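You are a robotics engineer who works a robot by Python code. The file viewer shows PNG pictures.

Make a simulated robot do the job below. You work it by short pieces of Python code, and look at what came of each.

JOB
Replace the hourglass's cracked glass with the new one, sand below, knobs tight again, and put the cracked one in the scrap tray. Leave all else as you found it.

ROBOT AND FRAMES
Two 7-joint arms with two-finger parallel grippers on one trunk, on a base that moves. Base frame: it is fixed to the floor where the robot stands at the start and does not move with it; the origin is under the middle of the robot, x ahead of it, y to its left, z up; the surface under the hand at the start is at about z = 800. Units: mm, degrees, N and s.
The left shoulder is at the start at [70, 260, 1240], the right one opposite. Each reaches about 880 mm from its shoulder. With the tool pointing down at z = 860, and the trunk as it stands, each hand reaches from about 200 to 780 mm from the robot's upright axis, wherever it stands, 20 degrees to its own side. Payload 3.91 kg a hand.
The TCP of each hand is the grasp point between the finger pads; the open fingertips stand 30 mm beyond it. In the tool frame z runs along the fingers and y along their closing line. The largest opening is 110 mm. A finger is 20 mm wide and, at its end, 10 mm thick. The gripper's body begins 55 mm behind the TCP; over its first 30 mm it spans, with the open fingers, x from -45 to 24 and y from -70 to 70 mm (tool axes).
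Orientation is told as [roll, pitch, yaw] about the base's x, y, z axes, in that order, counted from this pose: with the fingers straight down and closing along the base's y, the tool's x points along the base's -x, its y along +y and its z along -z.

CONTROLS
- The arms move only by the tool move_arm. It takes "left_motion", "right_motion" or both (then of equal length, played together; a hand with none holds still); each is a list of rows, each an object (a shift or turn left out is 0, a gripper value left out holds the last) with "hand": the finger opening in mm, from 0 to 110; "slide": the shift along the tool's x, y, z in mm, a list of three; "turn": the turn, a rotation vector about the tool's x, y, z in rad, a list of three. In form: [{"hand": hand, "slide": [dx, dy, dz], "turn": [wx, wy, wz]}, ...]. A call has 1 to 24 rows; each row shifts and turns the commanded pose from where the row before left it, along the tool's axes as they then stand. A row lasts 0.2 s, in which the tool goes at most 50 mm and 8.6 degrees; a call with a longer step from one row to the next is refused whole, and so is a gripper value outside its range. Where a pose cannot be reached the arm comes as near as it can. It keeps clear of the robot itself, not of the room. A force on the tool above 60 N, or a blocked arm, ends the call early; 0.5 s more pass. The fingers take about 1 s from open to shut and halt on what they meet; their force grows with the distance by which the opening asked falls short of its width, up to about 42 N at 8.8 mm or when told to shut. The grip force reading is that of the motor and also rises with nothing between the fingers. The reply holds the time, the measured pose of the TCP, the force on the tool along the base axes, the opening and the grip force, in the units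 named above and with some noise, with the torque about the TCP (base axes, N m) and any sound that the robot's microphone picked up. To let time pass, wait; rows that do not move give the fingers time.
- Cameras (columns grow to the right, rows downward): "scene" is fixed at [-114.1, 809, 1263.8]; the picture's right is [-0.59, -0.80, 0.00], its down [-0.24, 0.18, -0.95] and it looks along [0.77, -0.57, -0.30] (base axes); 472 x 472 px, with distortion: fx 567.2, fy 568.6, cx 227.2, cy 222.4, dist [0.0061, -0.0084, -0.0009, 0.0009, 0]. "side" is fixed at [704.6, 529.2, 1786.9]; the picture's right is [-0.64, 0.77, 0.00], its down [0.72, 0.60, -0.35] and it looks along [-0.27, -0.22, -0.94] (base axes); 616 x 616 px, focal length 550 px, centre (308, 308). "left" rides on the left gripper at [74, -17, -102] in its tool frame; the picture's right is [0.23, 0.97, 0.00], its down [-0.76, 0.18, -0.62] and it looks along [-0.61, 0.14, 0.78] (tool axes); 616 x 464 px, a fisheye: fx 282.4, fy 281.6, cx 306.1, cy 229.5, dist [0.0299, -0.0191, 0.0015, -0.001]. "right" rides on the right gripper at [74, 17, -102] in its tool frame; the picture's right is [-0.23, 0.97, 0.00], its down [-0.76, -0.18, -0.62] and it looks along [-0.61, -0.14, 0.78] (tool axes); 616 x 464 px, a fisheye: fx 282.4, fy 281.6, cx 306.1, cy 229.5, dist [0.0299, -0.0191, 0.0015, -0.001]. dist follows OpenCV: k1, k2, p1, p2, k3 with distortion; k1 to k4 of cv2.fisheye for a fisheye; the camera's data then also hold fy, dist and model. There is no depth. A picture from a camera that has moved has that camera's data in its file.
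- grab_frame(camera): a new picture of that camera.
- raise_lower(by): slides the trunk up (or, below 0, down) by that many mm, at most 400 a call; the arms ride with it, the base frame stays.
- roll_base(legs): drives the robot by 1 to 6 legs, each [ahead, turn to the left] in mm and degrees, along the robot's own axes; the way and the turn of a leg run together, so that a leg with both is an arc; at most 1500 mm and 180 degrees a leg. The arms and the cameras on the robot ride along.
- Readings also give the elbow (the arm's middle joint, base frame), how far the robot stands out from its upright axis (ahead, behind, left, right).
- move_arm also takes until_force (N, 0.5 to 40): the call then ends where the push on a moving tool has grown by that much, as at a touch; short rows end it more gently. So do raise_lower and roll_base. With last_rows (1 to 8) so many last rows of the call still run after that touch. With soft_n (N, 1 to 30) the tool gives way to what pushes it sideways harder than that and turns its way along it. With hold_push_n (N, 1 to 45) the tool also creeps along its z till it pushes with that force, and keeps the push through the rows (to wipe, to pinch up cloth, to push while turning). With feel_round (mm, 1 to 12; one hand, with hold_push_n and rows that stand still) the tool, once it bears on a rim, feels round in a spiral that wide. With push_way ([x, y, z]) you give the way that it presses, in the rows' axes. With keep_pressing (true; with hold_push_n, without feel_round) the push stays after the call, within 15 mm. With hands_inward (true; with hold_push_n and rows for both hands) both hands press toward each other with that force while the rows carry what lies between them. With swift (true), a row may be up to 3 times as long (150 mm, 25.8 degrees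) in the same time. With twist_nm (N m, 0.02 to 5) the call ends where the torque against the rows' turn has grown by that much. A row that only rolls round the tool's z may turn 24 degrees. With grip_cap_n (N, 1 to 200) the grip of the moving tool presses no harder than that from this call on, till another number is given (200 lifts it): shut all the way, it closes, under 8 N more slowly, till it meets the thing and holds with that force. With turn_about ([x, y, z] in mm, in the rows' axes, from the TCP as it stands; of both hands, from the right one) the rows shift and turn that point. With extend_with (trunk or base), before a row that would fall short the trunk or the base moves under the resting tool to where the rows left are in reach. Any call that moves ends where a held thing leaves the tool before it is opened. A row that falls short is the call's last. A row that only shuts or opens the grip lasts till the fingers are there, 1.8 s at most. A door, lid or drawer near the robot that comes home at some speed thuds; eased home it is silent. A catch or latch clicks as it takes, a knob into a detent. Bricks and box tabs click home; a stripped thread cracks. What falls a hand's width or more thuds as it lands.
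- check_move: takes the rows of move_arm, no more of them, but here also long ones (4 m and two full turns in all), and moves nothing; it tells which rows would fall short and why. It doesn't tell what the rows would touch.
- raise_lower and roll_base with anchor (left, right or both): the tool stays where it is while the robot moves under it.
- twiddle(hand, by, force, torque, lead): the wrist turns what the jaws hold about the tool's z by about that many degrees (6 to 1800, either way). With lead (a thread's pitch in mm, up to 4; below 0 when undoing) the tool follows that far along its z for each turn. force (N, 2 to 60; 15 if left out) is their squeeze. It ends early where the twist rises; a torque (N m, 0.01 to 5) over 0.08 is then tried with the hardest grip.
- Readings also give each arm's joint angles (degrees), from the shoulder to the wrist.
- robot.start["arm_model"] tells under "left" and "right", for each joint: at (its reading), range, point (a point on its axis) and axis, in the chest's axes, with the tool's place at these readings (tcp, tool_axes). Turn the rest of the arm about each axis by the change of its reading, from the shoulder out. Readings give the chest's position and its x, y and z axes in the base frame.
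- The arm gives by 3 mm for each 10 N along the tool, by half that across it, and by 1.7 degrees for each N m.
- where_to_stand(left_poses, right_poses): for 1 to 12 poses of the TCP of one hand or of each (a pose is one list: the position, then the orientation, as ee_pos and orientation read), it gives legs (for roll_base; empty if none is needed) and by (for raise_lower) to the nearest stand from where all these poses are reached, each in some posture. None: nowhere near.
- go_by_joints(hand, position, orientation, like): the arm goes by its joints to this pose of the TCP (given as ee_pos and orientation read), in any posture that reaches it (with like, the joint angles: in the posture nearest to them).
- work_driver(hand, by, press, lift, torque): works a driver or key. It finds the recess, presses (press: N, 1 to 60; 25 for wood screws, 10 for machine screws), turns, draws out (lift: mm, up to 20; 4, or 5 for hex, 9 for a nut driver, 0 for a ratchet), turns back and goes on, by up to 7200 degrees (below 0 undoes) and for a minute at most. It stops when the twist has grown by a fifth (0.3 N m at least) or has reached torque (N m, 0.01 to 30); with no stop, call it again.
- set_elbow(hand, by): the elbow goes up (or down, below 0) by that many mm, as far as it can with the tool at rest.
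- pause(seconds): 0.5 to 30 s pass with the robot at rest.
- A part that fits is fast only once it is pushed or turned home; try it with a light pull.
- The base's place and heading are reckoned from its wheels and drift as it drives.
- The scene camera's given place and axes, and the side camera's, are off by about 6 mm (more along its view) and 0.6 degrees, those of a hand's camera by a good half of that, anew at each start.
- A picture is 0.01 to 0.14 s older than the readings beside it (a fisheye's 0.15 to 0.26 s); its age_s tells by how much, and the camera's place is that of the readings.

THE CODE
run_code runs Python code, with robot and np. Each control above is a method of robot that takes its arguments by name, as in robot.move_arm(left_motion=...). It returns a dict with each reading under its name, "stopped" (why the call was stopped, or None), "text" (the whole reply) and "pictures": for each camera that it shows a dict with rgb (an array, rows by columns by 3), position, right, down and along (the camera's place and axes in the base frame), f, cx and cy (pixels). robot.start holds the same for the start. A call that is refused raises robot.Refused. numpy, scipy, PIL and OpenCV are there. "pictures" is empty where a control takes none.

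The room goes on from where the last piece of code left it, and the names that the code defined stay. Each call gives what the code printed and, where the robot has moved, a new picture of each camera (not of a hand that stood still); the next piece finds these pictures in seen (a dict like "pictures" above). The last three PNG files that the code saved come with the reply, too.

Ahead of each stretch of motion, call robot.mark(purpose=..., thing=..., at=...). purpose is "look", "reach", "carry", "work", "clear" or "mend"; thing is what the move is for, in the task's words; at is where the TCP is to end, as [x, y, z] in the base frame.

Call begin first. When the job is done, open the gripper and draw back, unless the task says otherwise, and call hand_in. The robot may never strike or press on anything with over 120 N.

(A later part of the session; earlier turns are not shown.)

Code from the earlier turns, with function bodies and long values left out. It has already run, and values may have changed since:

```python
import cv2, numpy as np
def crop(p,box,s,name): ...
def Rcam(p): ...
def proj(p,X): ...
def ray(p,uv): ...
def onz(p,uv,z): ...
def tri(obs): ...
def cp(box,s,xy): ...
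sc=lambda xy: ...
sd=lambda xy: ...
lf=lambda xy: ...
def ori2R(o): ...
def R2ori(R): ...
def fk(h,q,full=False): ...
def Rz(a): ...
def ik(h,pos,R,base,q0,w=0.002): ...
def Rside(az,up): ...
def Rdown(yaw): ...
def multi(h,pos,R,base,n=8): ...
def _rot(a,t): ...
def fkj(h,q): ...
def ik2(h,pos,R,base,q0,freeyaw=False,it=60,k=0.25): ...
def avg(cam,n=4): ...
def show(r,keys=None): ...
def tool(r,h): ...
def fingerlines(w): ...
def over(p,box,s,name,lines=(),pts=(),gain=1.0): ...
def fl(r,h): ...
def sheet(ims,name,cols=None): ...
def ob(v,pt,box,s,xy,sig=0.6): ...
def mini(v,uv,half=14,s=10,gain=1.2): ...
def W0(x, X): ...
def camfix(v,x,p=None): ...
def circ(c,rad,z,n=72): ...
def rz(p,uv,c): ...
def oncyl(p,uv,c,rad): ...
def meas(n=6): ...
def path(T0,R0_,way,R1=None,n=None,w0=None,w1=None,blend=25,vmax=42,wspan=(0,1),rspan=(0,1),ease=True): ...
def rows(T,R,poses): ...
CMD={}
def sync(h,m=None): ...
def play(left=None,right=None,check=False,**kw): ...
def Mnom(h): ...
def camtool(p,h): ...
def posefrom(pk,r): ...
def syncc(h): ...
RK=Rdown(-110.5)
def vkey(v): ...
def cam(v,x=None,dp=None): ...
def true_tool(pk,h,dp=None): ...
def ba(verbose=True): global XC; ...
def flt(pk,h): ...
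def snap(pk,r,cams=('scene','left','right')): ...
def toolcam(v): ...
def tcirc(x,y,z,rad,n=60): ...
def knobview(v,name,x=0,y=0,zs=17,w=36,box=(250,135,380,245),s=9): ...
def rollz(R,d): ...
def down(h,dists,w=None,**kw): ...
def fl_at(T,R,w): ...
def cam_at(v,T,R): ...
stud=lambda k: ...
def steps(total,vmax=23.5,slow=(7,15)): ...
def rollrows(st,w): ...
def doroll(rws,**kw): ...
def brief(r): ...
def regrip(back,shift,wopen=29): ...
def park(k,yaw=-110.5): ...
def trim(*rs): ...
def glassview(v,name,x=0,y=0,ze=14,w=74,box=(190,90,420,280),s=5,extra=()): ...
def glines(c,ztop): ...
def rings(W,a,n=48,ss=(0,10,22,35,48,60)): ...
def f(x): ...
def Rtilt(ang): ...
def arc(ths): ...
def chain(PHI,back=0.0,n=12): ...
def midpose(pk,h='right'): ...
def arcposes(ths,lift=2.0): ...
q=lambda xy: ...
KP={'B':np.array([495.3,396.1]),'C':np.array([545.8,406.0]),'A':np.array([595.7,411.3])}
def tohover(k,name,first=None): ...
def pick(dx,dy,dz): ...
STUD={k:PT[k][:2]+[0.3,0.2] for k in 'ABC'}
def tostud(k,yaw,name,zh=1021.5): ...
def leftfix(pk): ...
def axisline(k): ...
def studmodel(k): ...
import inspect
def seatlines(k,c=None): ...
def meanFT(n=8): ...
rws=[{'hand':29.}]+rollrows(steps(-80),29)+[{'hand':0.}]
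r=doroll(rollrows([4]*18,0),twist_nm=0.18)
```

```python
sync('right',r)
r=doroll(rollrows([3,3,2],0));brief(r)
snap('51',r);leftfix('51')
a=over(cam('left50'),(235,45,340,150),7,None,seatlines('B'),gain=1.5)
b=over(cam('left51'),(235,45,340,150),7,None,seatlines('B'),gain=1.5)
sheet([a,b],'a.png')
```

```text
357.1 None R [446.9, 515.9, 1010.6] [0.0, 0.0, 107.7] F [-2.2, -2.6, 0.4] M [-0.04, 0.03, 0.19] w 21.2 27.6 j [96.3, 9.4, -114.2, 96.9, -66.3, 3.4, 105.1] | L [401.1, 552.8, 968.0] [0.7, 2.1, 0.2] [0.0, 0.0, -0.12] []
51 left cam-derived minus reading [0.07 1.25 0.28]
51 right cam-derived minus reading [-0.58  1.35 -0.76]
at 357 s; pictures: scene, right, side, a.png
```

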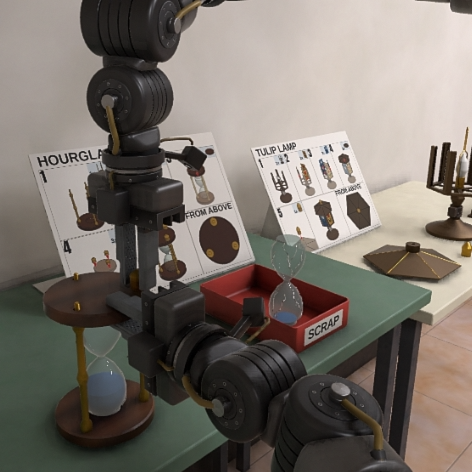

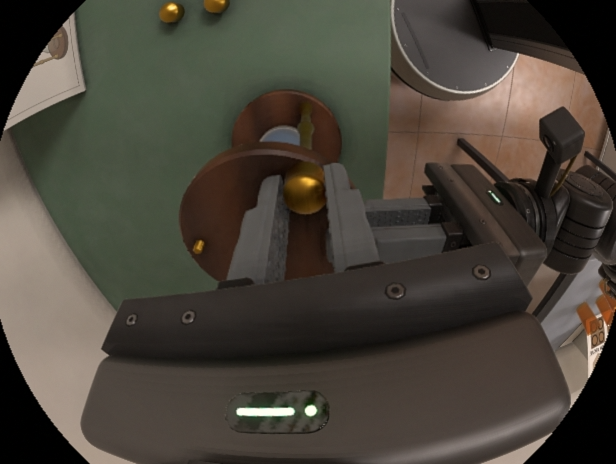

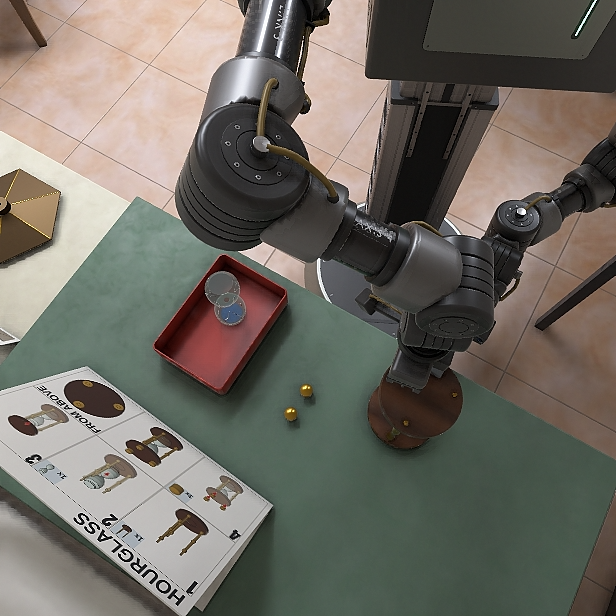

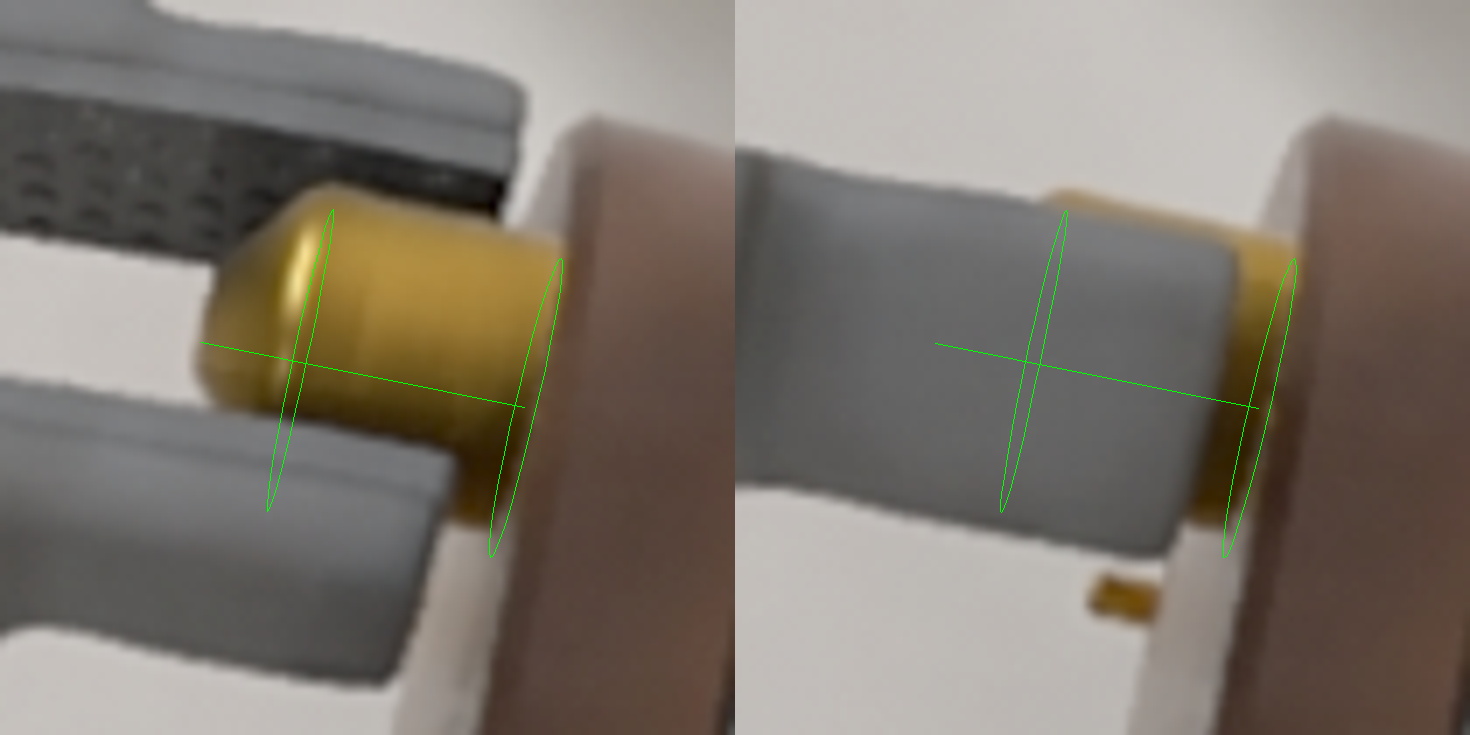

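```python
sync('right',r)
T,R=CMD['right'];p=KP['C']
way=[np.r_[T[:2],1062],np.r_[p+[-3,12],1060],np.r_[p,960],np.r_[p,862]]
pr=path(T,R,way,RK,blend=[16,50,40],vmax=34,w0=29,w1=38,rspan=(0.08,0.95),wspan=(0.15,0.6))
print(len(pr))
for x in pr: print(np.round(x[0],1),np.round(R2ori(x[1]),1),x[2])
play(right=pr,check=True)
```

```text
23
[ 446.9  515.9 1015.2] [  0.    0.  107.7] 29.0
[ 446.9  515.9 1024.3] [  0.    0.  107.7] 29.0
[ 446.9  515.9 1037.9] [  0.    0.  107.7] 29.0
[ 448.5  514.2 1055.8] [  0.   0. 115.] 29.0
[ 459.9  502.6 1061.7] [  0.    0.  123.2] 29.5
[ 472.6  489.6 1061.5] [  0.    0.  131.3] 30.5
[ 485.4  476.6 1061.2] [  0.    0.  139.5] 31.5
[ 498.2  463.6 1060.9] [  0.    0.  147.6] 32.5
[ 510.9  450.5 1060.5] [  0.    0.  155.8] 33.5
[ 523.3  437.7 1057.2] [  0.    0.  163.9] 34.5
[ 533.9  426.  1048.3] [  0.    0.  172.1] 35.5
[ 540.9  417.6 1033.9] [   0.     0.  -179.8] 36.5
[ 543.9  413.  1016.6] [   0.     0.  -171.6] 37.5
[544.6 410.6 998.5] [   0.     0.  -163.5] 38.0
[545.1 408.7 980.4] [   0.     0.  -155.3] 38.0
[545.5 407.3 962.2] [   0.     0.  -147.2] 38.0
[545.7 406.4 944. ] [   0.    0. -139.] 38.0
[545.8 406.  925.8] [   0.     0.  -130.9] 38.0
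[545.8 406.  907.6] [   0.     0.  -122.7] 38.0
[545.8 406.  889.3] [   0.     0.  -114.6] 38.0
[545.8 406.  875.7] [   0.     0.  -110.5] 38.0
[545.8 406.  866.6] [   0.     0.  -110.5] 38.0
[545.8 406.  862. ] [   0.     0.  -110.5] 38.0
every row is in reach
at 357 s; pictures: scene, side
```

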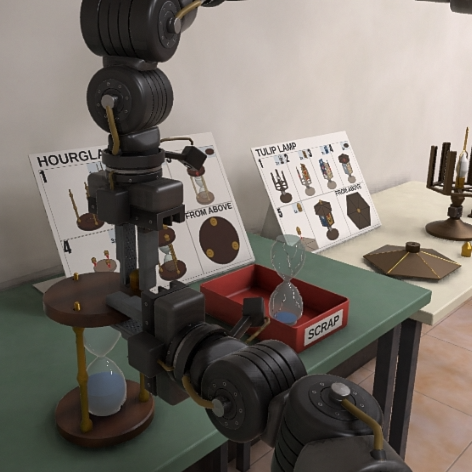

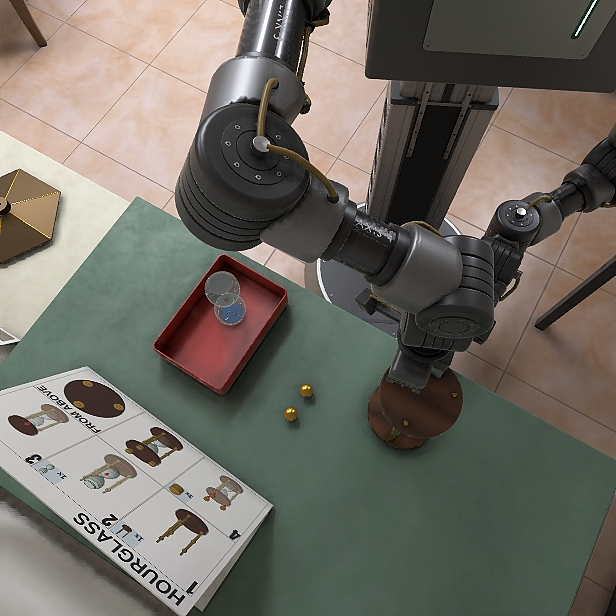

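```python
robot.mark(purpose='clear',thing='first knob',at=[float(T[0]),float(T[1]),1056.])
r=play(right=[(T,R,29)]);brief(r)
robot.mark(purpose='reach',thing='second knob',at=[float(p[0]),float(p[1]),834.])
r=play(right=pr);brief(r)
snap('52',r)
print(CMD['right'][0])
knobview('right52','b.png',x=0,y=0,zs=17.7+27.6,w=38,box=(250,100,380,230))
```

```text
357.9 None R [446.9, 516.1, 1010.5] [-0.1, 0.1, 107.1] F [0.7, -0.8, -0.4] M [0.0, 0.0, 0.0] w 29.2 0.1 j [96.2, 9.4, -114.1, 96.8, -66.4, 3.3, 105.7] | L [401.1, 552.8, 968.0] [-0.5, 0.6, 0.3] [0.03, 0.04, -0.06] []
363.0 None R [545.5, 403.9, 860.4] [-0.3, 0.1, -110.9] F [0.5, -0.6, -0.4] M [0.0, 0.0, 0.01] w 37.3 0.1 j [81.2, 24.2, -123.1, 85.8, -52.7, -5.3, -60.9] | L [401.0, 552.7, 968.0] [-0.2, -0.6, 1.0] [-0.03, 0.03, -0.01] []
52 left cam-derived minus reading [0.1  1.23 0.2 ]
52 right cam-derived minus reading [-1.5   0.81  2.11]
[545.8 406.  862. ]
at 363 s; pictures: scene, right, side, b.png
```

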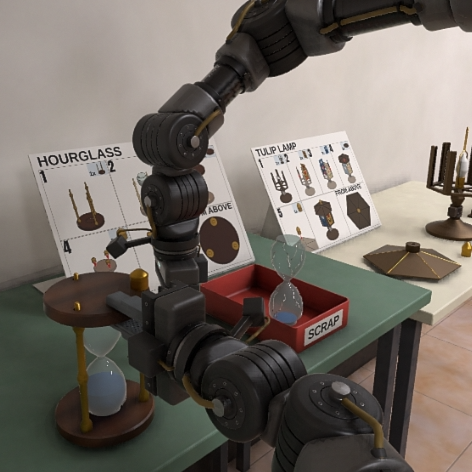

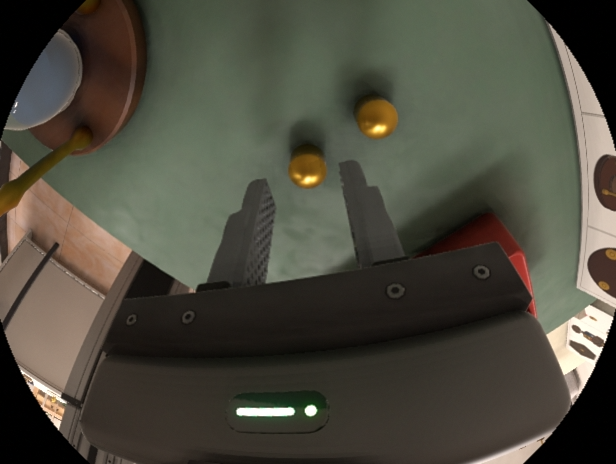

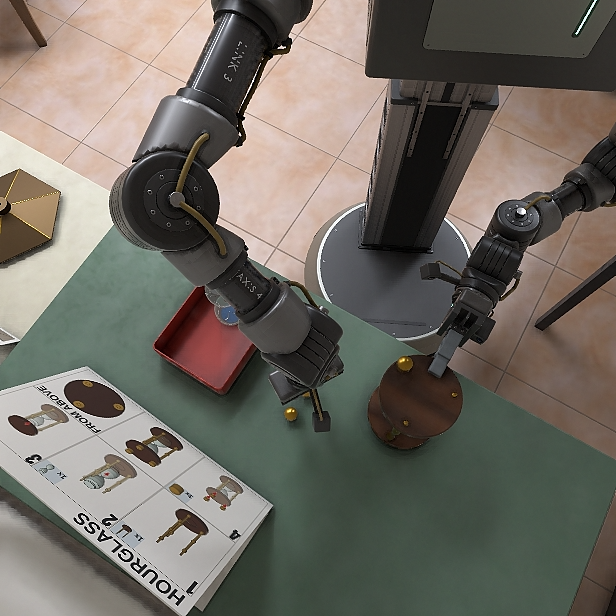

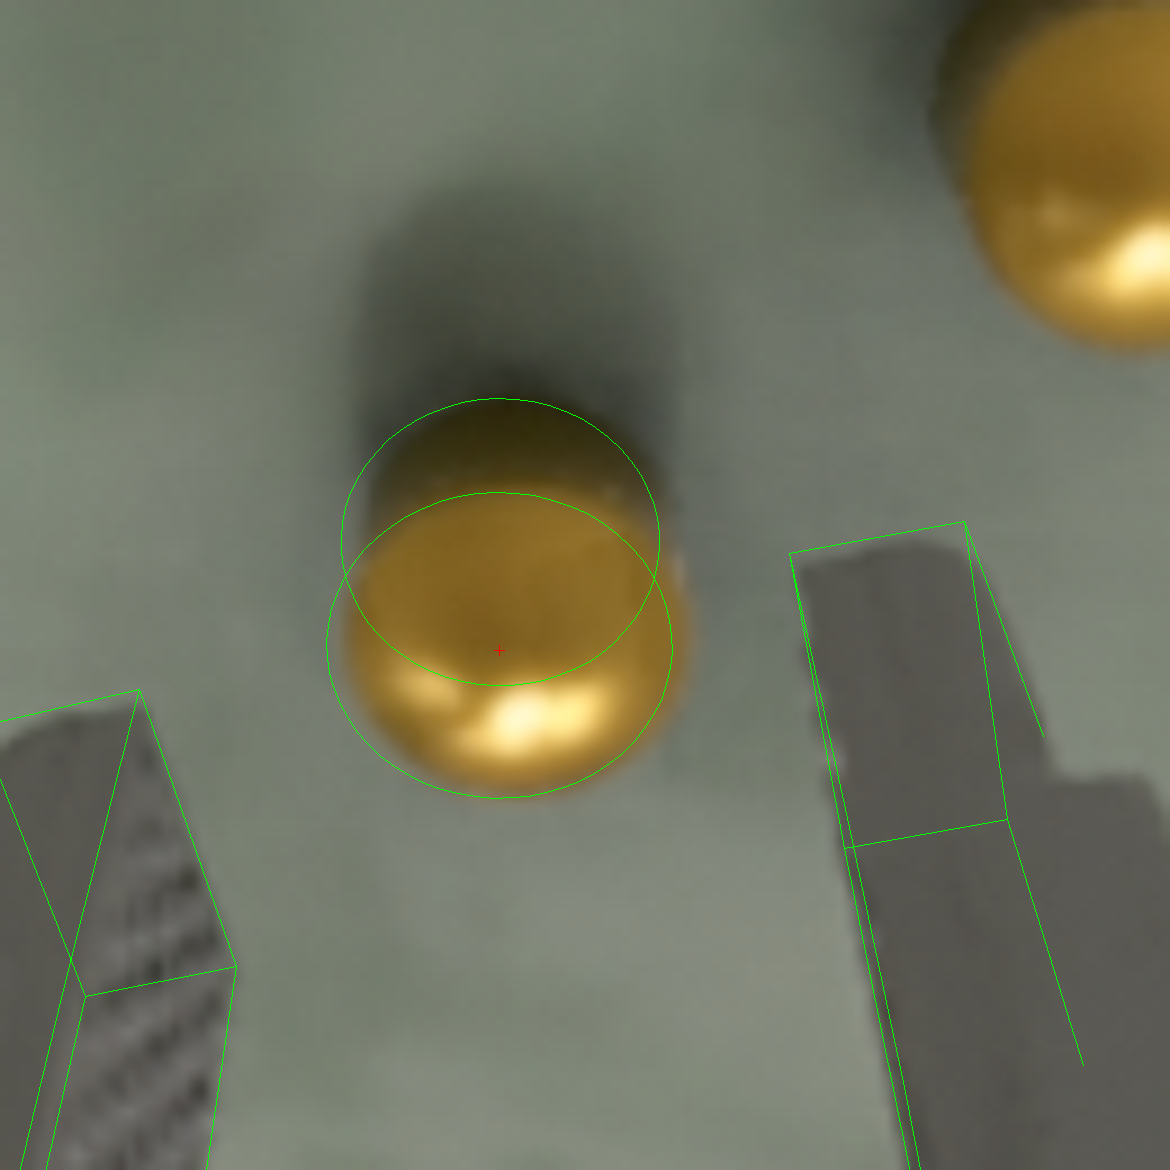

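```python
r=pick(1.4,1.0,27.3)
snap('53',r)
knobview('right53','b.png',x=0,y=0,zs=17.5,w=22)
```

```text
364.5 None R [546.0, 404.5, 833.3] [-0.4, -0.1, -110.9] F [0.2, 0.8, 0.6] M [0.01, 0.0, 0.03] w 28.0 0.1 j [77.9, 22.7, -123.7, 80.9, -50.4, -5.0, -63.5] | L [401.0, 552.7, 968.0] [0.3, -0.5, 0.6] [0.01, 0.0, -0.06] []
365.3 None R [546.5, 404.8, 833.2] [-0.2, 0.4, -110.9] F [0.0, 0.8, 0.3] M [0.0, 0.03, 0.02] w 21.9 12.0 j [77.9, 22.9, -123.7, 81.1, -50.2, -5.5, -63.5] | L [401.0, 552.7, 968.0] [-0.8, 0.1, 1.7] [-0.01, 0.03, -0.08] []
53 left cam-derived minus reading [0.19 1.23 0.28]
53 right cam-derived minus reading [-0.23  0.12  0.73]
at 365 s; pictures: scene, right, side, b.png
```

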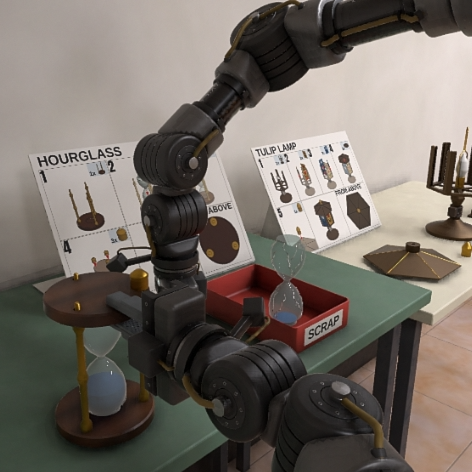

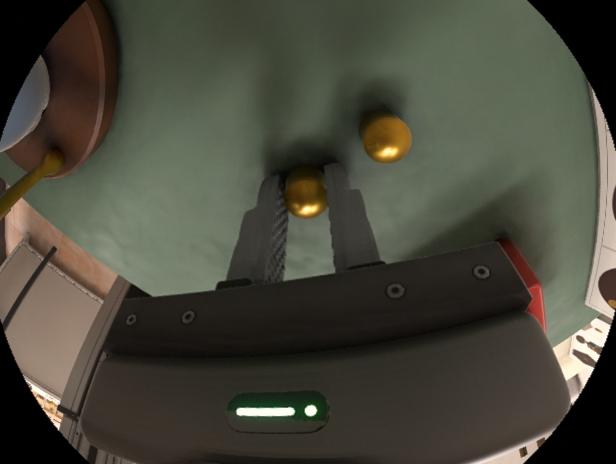

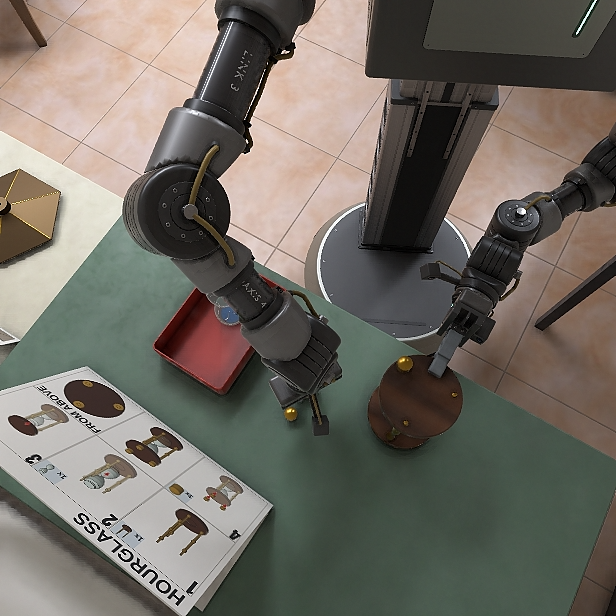

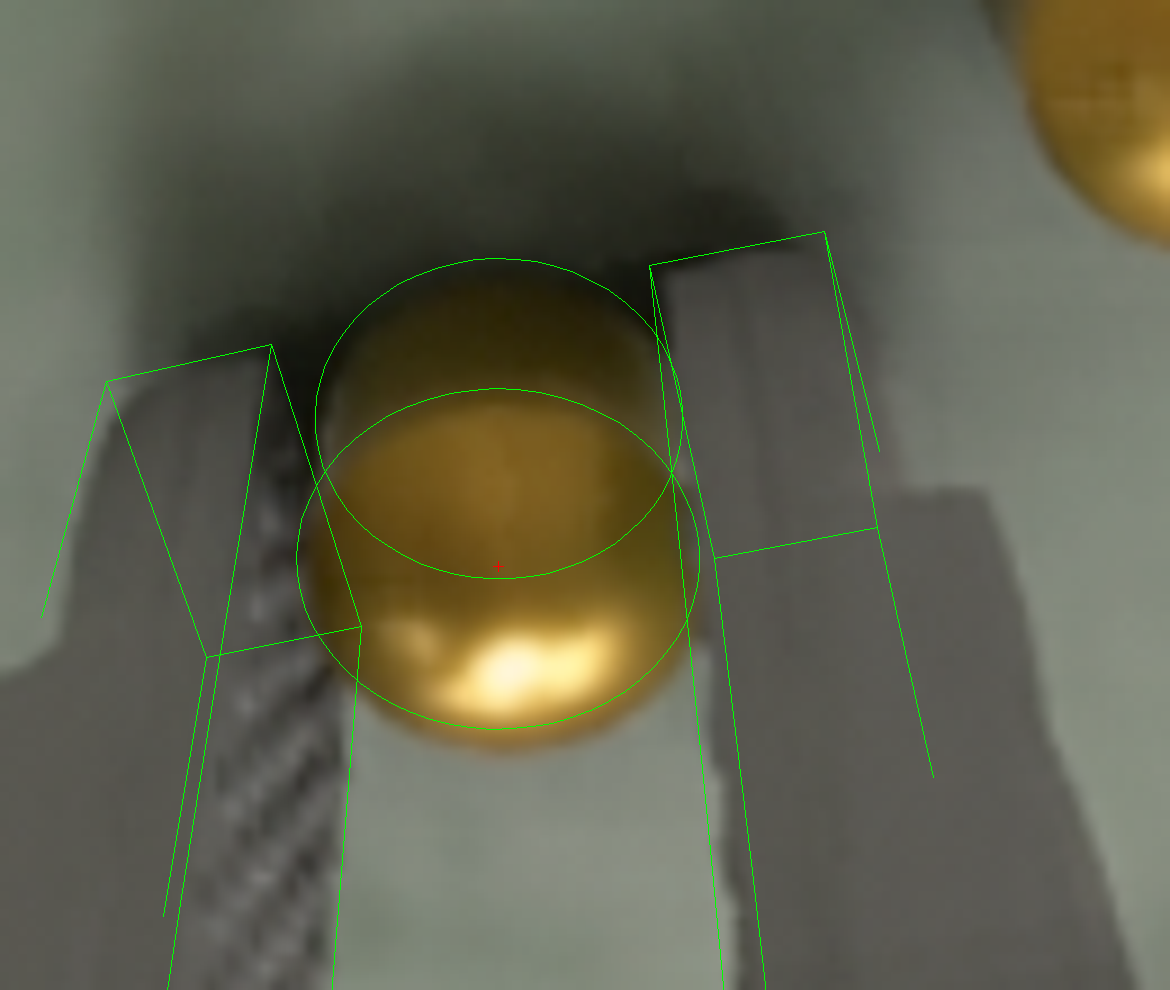

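```python
sync('right',r)
KOFF=np.array([-0.7,0,0]);KZ=32.7
def carry(p_axis,yaw,name,zh):
    T,R=CMD['right'];R1=Rdown(yaw);p=np.array(p_axis)-(R1@KOFF)[:2]
    pr=path(T,R,[np.r_[T[:2],1066],np.r_[p,1066],np.r_[p,1044]],R1,blend=[45,16],n=21,w1=0,rspan=(0.36,1))
    pr+=[(np.r_[p,z],R1,0) for z in zh]
    return pr
pr=carry([513.3,568.6],-15,'second knob',[1035,1026,1020.5])
for x in pr: print(np.round(x[0],1),np.round(R2ori(x[1]),1))
robot.mark(purpose='carry',thing='second knob onto its stud',at=[float(pr[-1][0][0]),float(pr[-1][0][1]),1012.])
r=play(right=pr);brief(r)
snap('54',r);leftfix('54')
a=over(cam('left54'),(210,65,330,175),7,None,studmodel('A'),gain=1.5)
b=over(cam('scene54'),(45,245,135,335),8,None,studmodel('A')+studmodel('C'),gain=1.5)
sheet([a,b],'a.png')
knobview('right54','b.png',x=-0.7,y=0,zs=16.7,w=22)
```

```text
[546.5 404.8 838.7] [  -0.2    0.4 -110.9]
[546.5 404.8 849.8] [  -0.2    0.4 -110.9]
[546.5 404.8 866.5] [  -0.2    0.4 -110.9]
[546.5 404.8 888.6] [  -0.2    0.4 -110.9]
[546.5 404.8 910.8] [  -0.2    0.4 -110.9]
[546.5 404.8 933. ] [  -0.2    0.4 -110.9]
[546.5 404.8 955.2] [  -0.2    0.4 -110.9]
[546.5 404.8 977.3] [  -0.2    0.4 -110.7]
[546.5 404.8 999.5] [  -0.2    0.4 -102.4]
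[ 546.5  404.8 1021.7] [ -0.1   0.4 -94.1]
[ 545.7  408.6 1043.4] [ -0.1   0.3 -85.8]
[ 542.8  422.5 1059.9] [ -0.1   0.3 -77.4]
[ 538.6  443.2 1065.7] [ -0.    0.3 -69.1]
[ 534.1  465.  1066. ] [ -0.    0.2 -60.8]
[ 529.6  486.7 1066. ] [  0.    0.2 -52.5]
[ 525.1  508.4 1066. ] [  0.    0.2 -44.1]
[ 520.6  530.1 1066. ] [  0.    0.1 -35.8]
[ 516.1  551.8 1066. ] [  0.    0.1 -27.5]
[ 513.1  566.3 1060.2] [  0.    0.  -21.2]
[ 512.6  568.8 1049.5] [  0.    0.  -17.1]
[ 512.6  568.8 1044. ] [  0.   0. -15.]
[ 512.6  568.8 1035. ] [  0.   0. -15.]
[ 512.6  568.8 1026. ] [  0.   0. -15.]
[ 512.6  568.8 1020.5] [  0.   0. -15.]
370.6 None R [514.3, 570.4, 1020.3] [-0.1, -0.2, -15.1] F [0.1, -0.2, -1.0] M [0.0, 0.01, -0.01] w 21.9 12.3 j [101.5, 0.7, -128.2, 75.3, -55.6, 20.4, -141.9] | L [401.0, 552.7, 968.0] [-0.5, -1.4, 0.9] [0.0, 0.08, -0.01] []
54 left cam-derived minus reading [0.16 1.27 0.27]
54 right cam-derived minus reading [0.35 0.52 1.09]
at 371 s; pictures: scene, right, side, a.png, b.png
```

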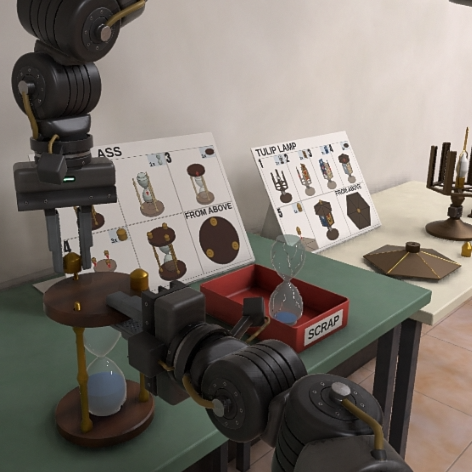

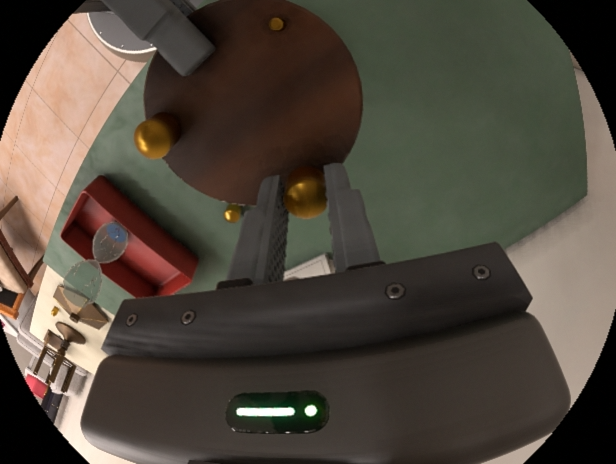

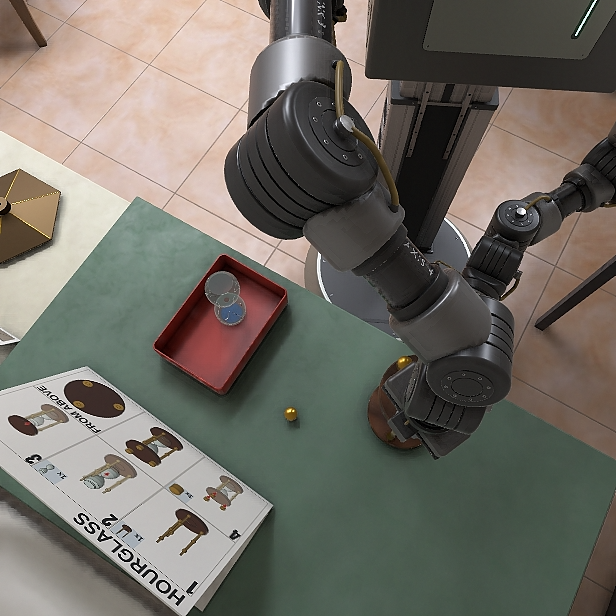

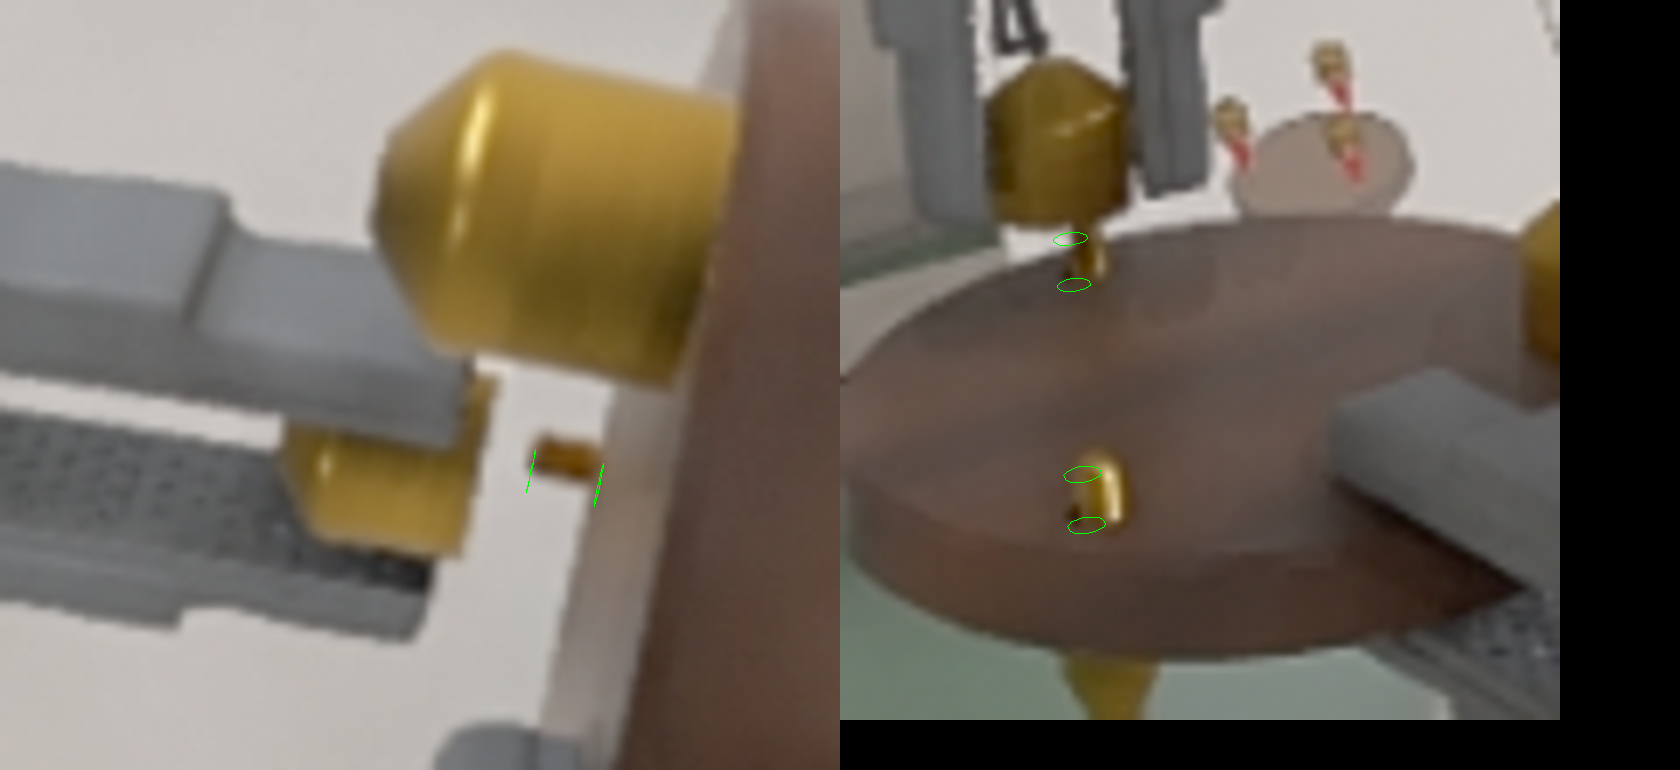

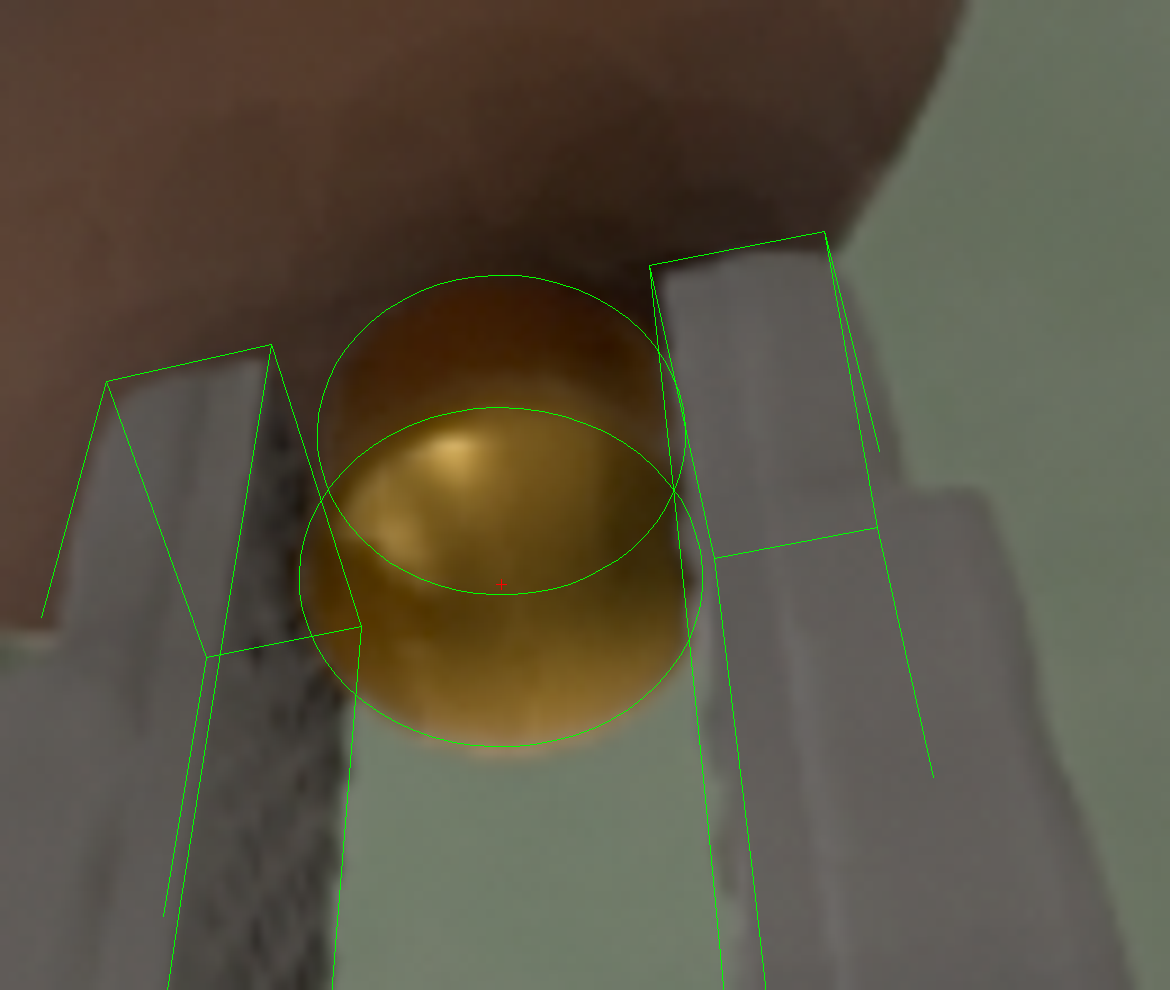

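```python
T,R=CMD['right'];d=np.array([-0.9,-3.6,0])
r=play(right=[(T+d*0.6-[0,0,1.5],R,0),(T+d-[0,0,3.3],R,0),(T+d-[0,0,4.3],R,0)]);brief(r)
snap('55',r);leftfix('55')
a=over(cam('left55'),(255,105,315,160),14,None,[],gain=1.5)
b=over(cam('scene55'),(55,245,95,290),17,None,[],gain=1.5)
sheet([a,b],'a.png')
for v in ('left55','scene55'):
    c=cam(v);dd=STUD['A']-np.array(c['position'])[:2];print(v,np.degrees(np.arctan2(dd[1],dd[0])))
```

```text
371.5 None R [512.4, 568.6, 1015.6] [-0.1, -0.2, -15.1] F [0.2, -0.8, 0.1] M [0.0, 0.03, 0.0] w 21.9 12.7 j [101.2, 1.2, -128.2, 76.2, -55.3, 19.4, -141.6] | L [401.0, 552.7, 968.0] [-0.8, 0.1, 0.2] [0.0, 0.01, 0.03] []
55 left cam-derived minus reading [0.16 1.26 0.27]
55 right cam-derived minus reading [ 0.04 -0.84  1.88]
left55 27.99403928525732
scene55 -19.927697665274046
at 372 s; pictures: scene, right, side, a.png
```

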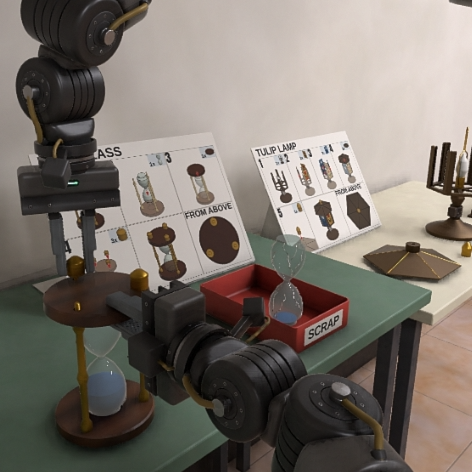

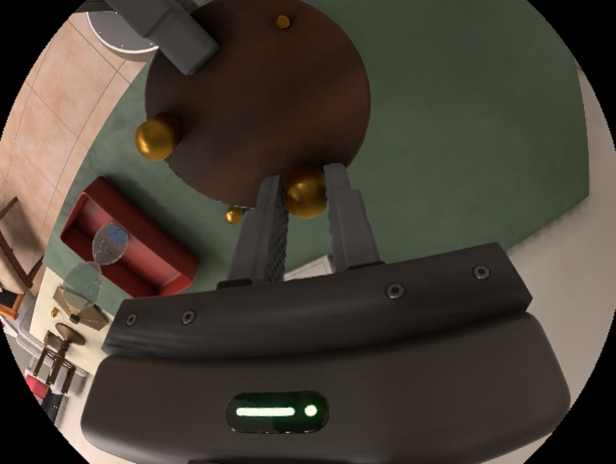

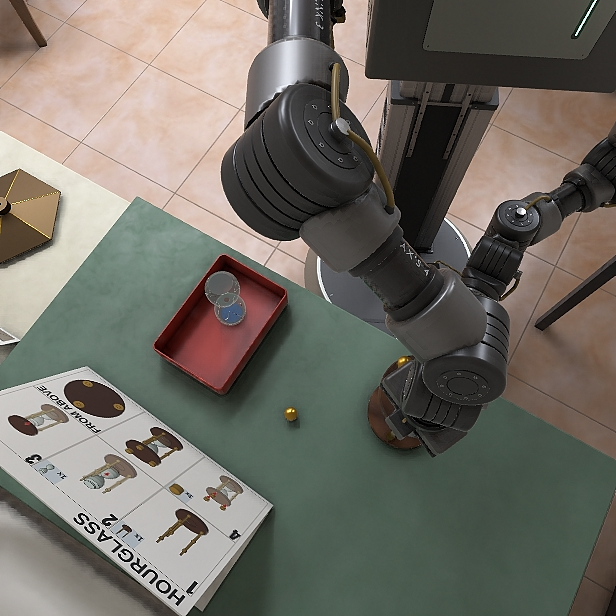

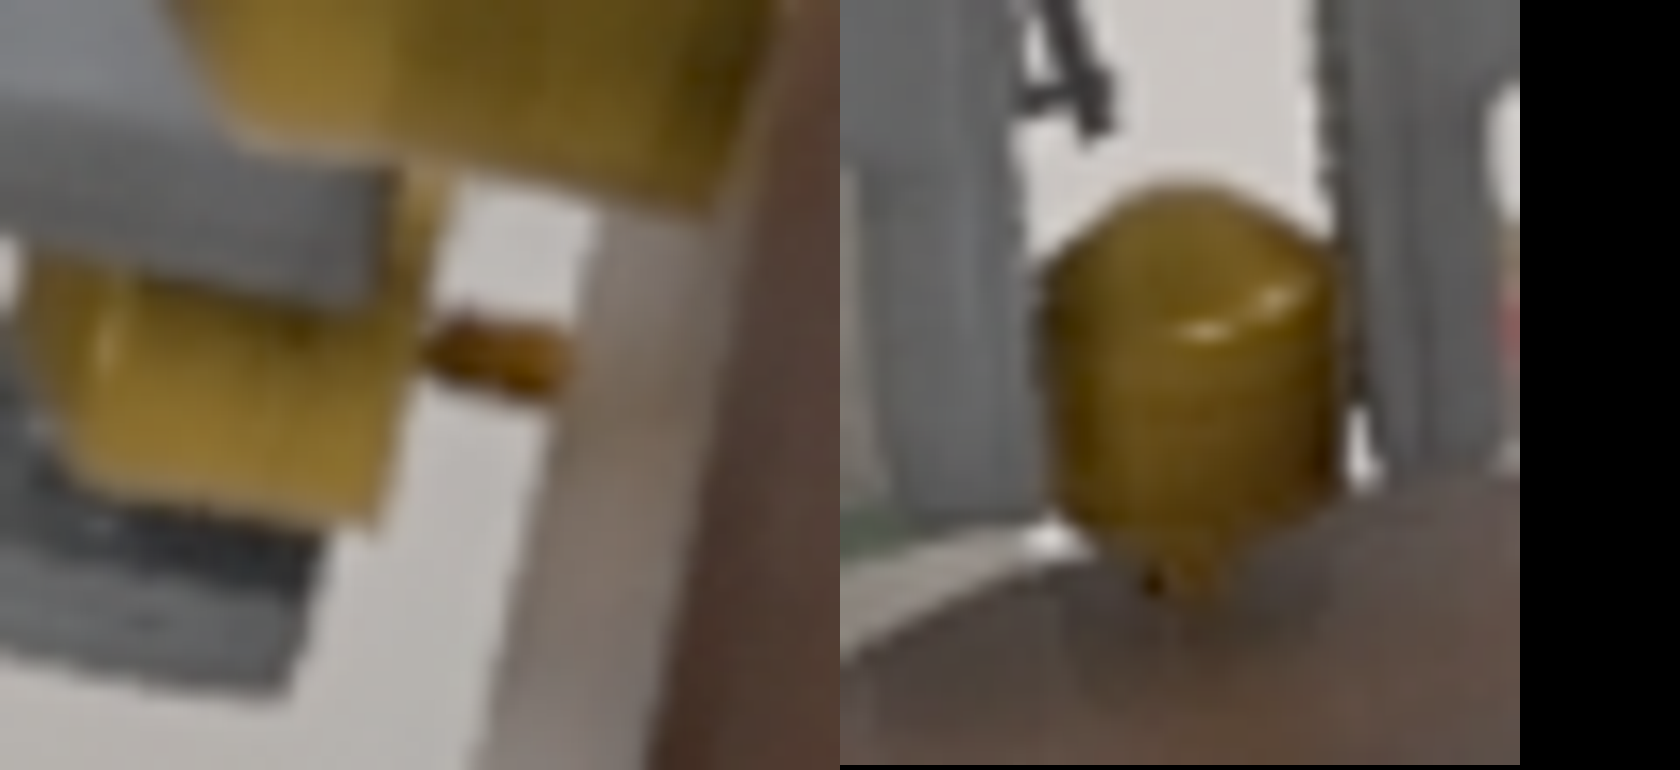

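```python
T,R=CMD['right'];d=np.array([1.6,-0.3,0])
r=play(right=[(T+d,R,0)]);brief(r)
snap('56',r);leftfix('56')
def kn(c,z): return [circ(c,11,z,48),circ(c,11,z+16,48),np.array([np.r_[c,976],np.r_[c,z+23]])]
cA=STUD['A']+[0.5,-2.2]
a=over(cam('left56'),(255,105,315,160),14,None,kn(cA,984.5),gain=1.5)
b=over(cam('scene56'),(55,245,95,290),17,None,kn(cA,984.5),gain=1.5)
sheet([a,b],'a.png')
```

```text
372.0 None R [513.7, 567.9, 1017.2] [-0.1, -0.2, -15.1] F [0.1, 0.3, 0.2] M [-0.02, 0.01, 0.02] w 21.9 12.6 j [101.1, 1.2, -128.2, 76.2, -55.3, 19.5, -141.7] | L [401.1, 552.7, 968.0] [-0.2, -0.1, 0.1] [0.02, 0.02, 0.01] []
56 left cam-derived minus reading [0.06 1.26 0.27]
56 right cam-derived minus reading [-0.19 -0.49  0.41]
at 372 s; pictures: scene, side, a.png
```

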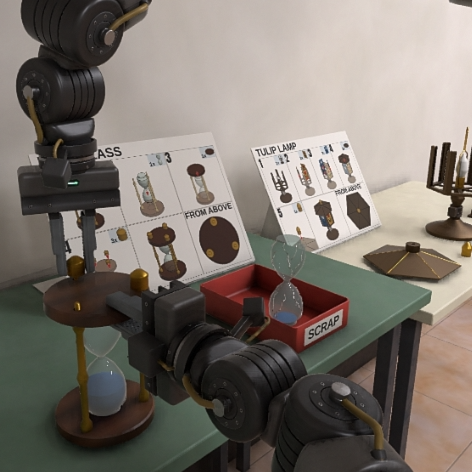

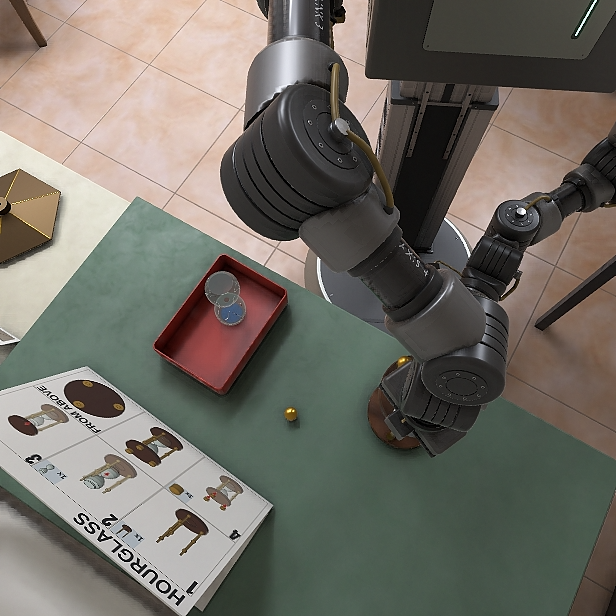

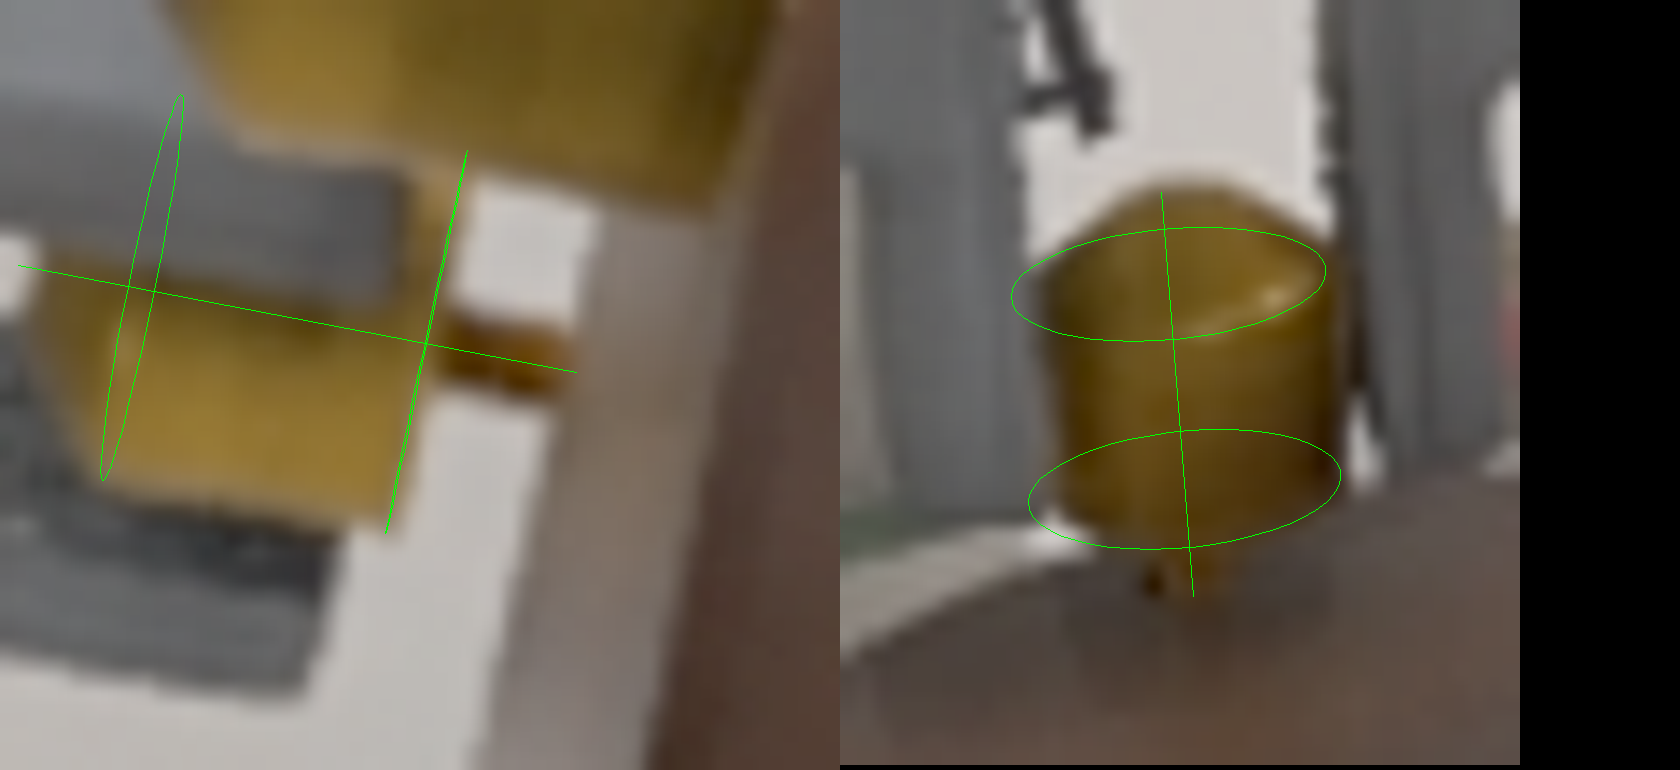

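```python
T,R=CMD['right'];d=np.array([0.7,0.3,0])
r=play(right=[(T+d-[0,0,z],R,None) for z in (0.3,1.6,3,4.2,5.2,6.2,7.2)],until_force=3.0);brief(r)
snap('57',r);leftfix('57')
a=over(cam('left57'),(255,105,315,160),14,None,kn(cA,979.2),gain=1.5)
b=over(cam('scene57'),(55,245,95,290),17,None,kn(cA,979.2),gain=1.5)
sheet([a,b],'a.png')
```

```text
373.2 stopped in row 4 (right hand): the force on the tool changed by as much as was asked; the commanded pose now lies on the row's line, as far along as the tool got R [513.2, 567.9, 1014.5] [-0.2, -0.1, -15.1] F [-0.9, 0.0, -0.2] M [-0.03, 0.06, 0.01] w 21.9 12.6 j [101.0, 1.1, -128.3, 75.8, -55.3, 19.6, -141.9] | L [401.1, 552.7, 968.0] [1.1, -0.2, 0.0] [0.0, 0.02, 0.03] []
57 left cam-derived minus reading [0.07 1.26 0.27]
57 right cam-derived minus reading [0.58 0.16 0.9 ]
at 373 s; pictures: scene, side, a.png
```

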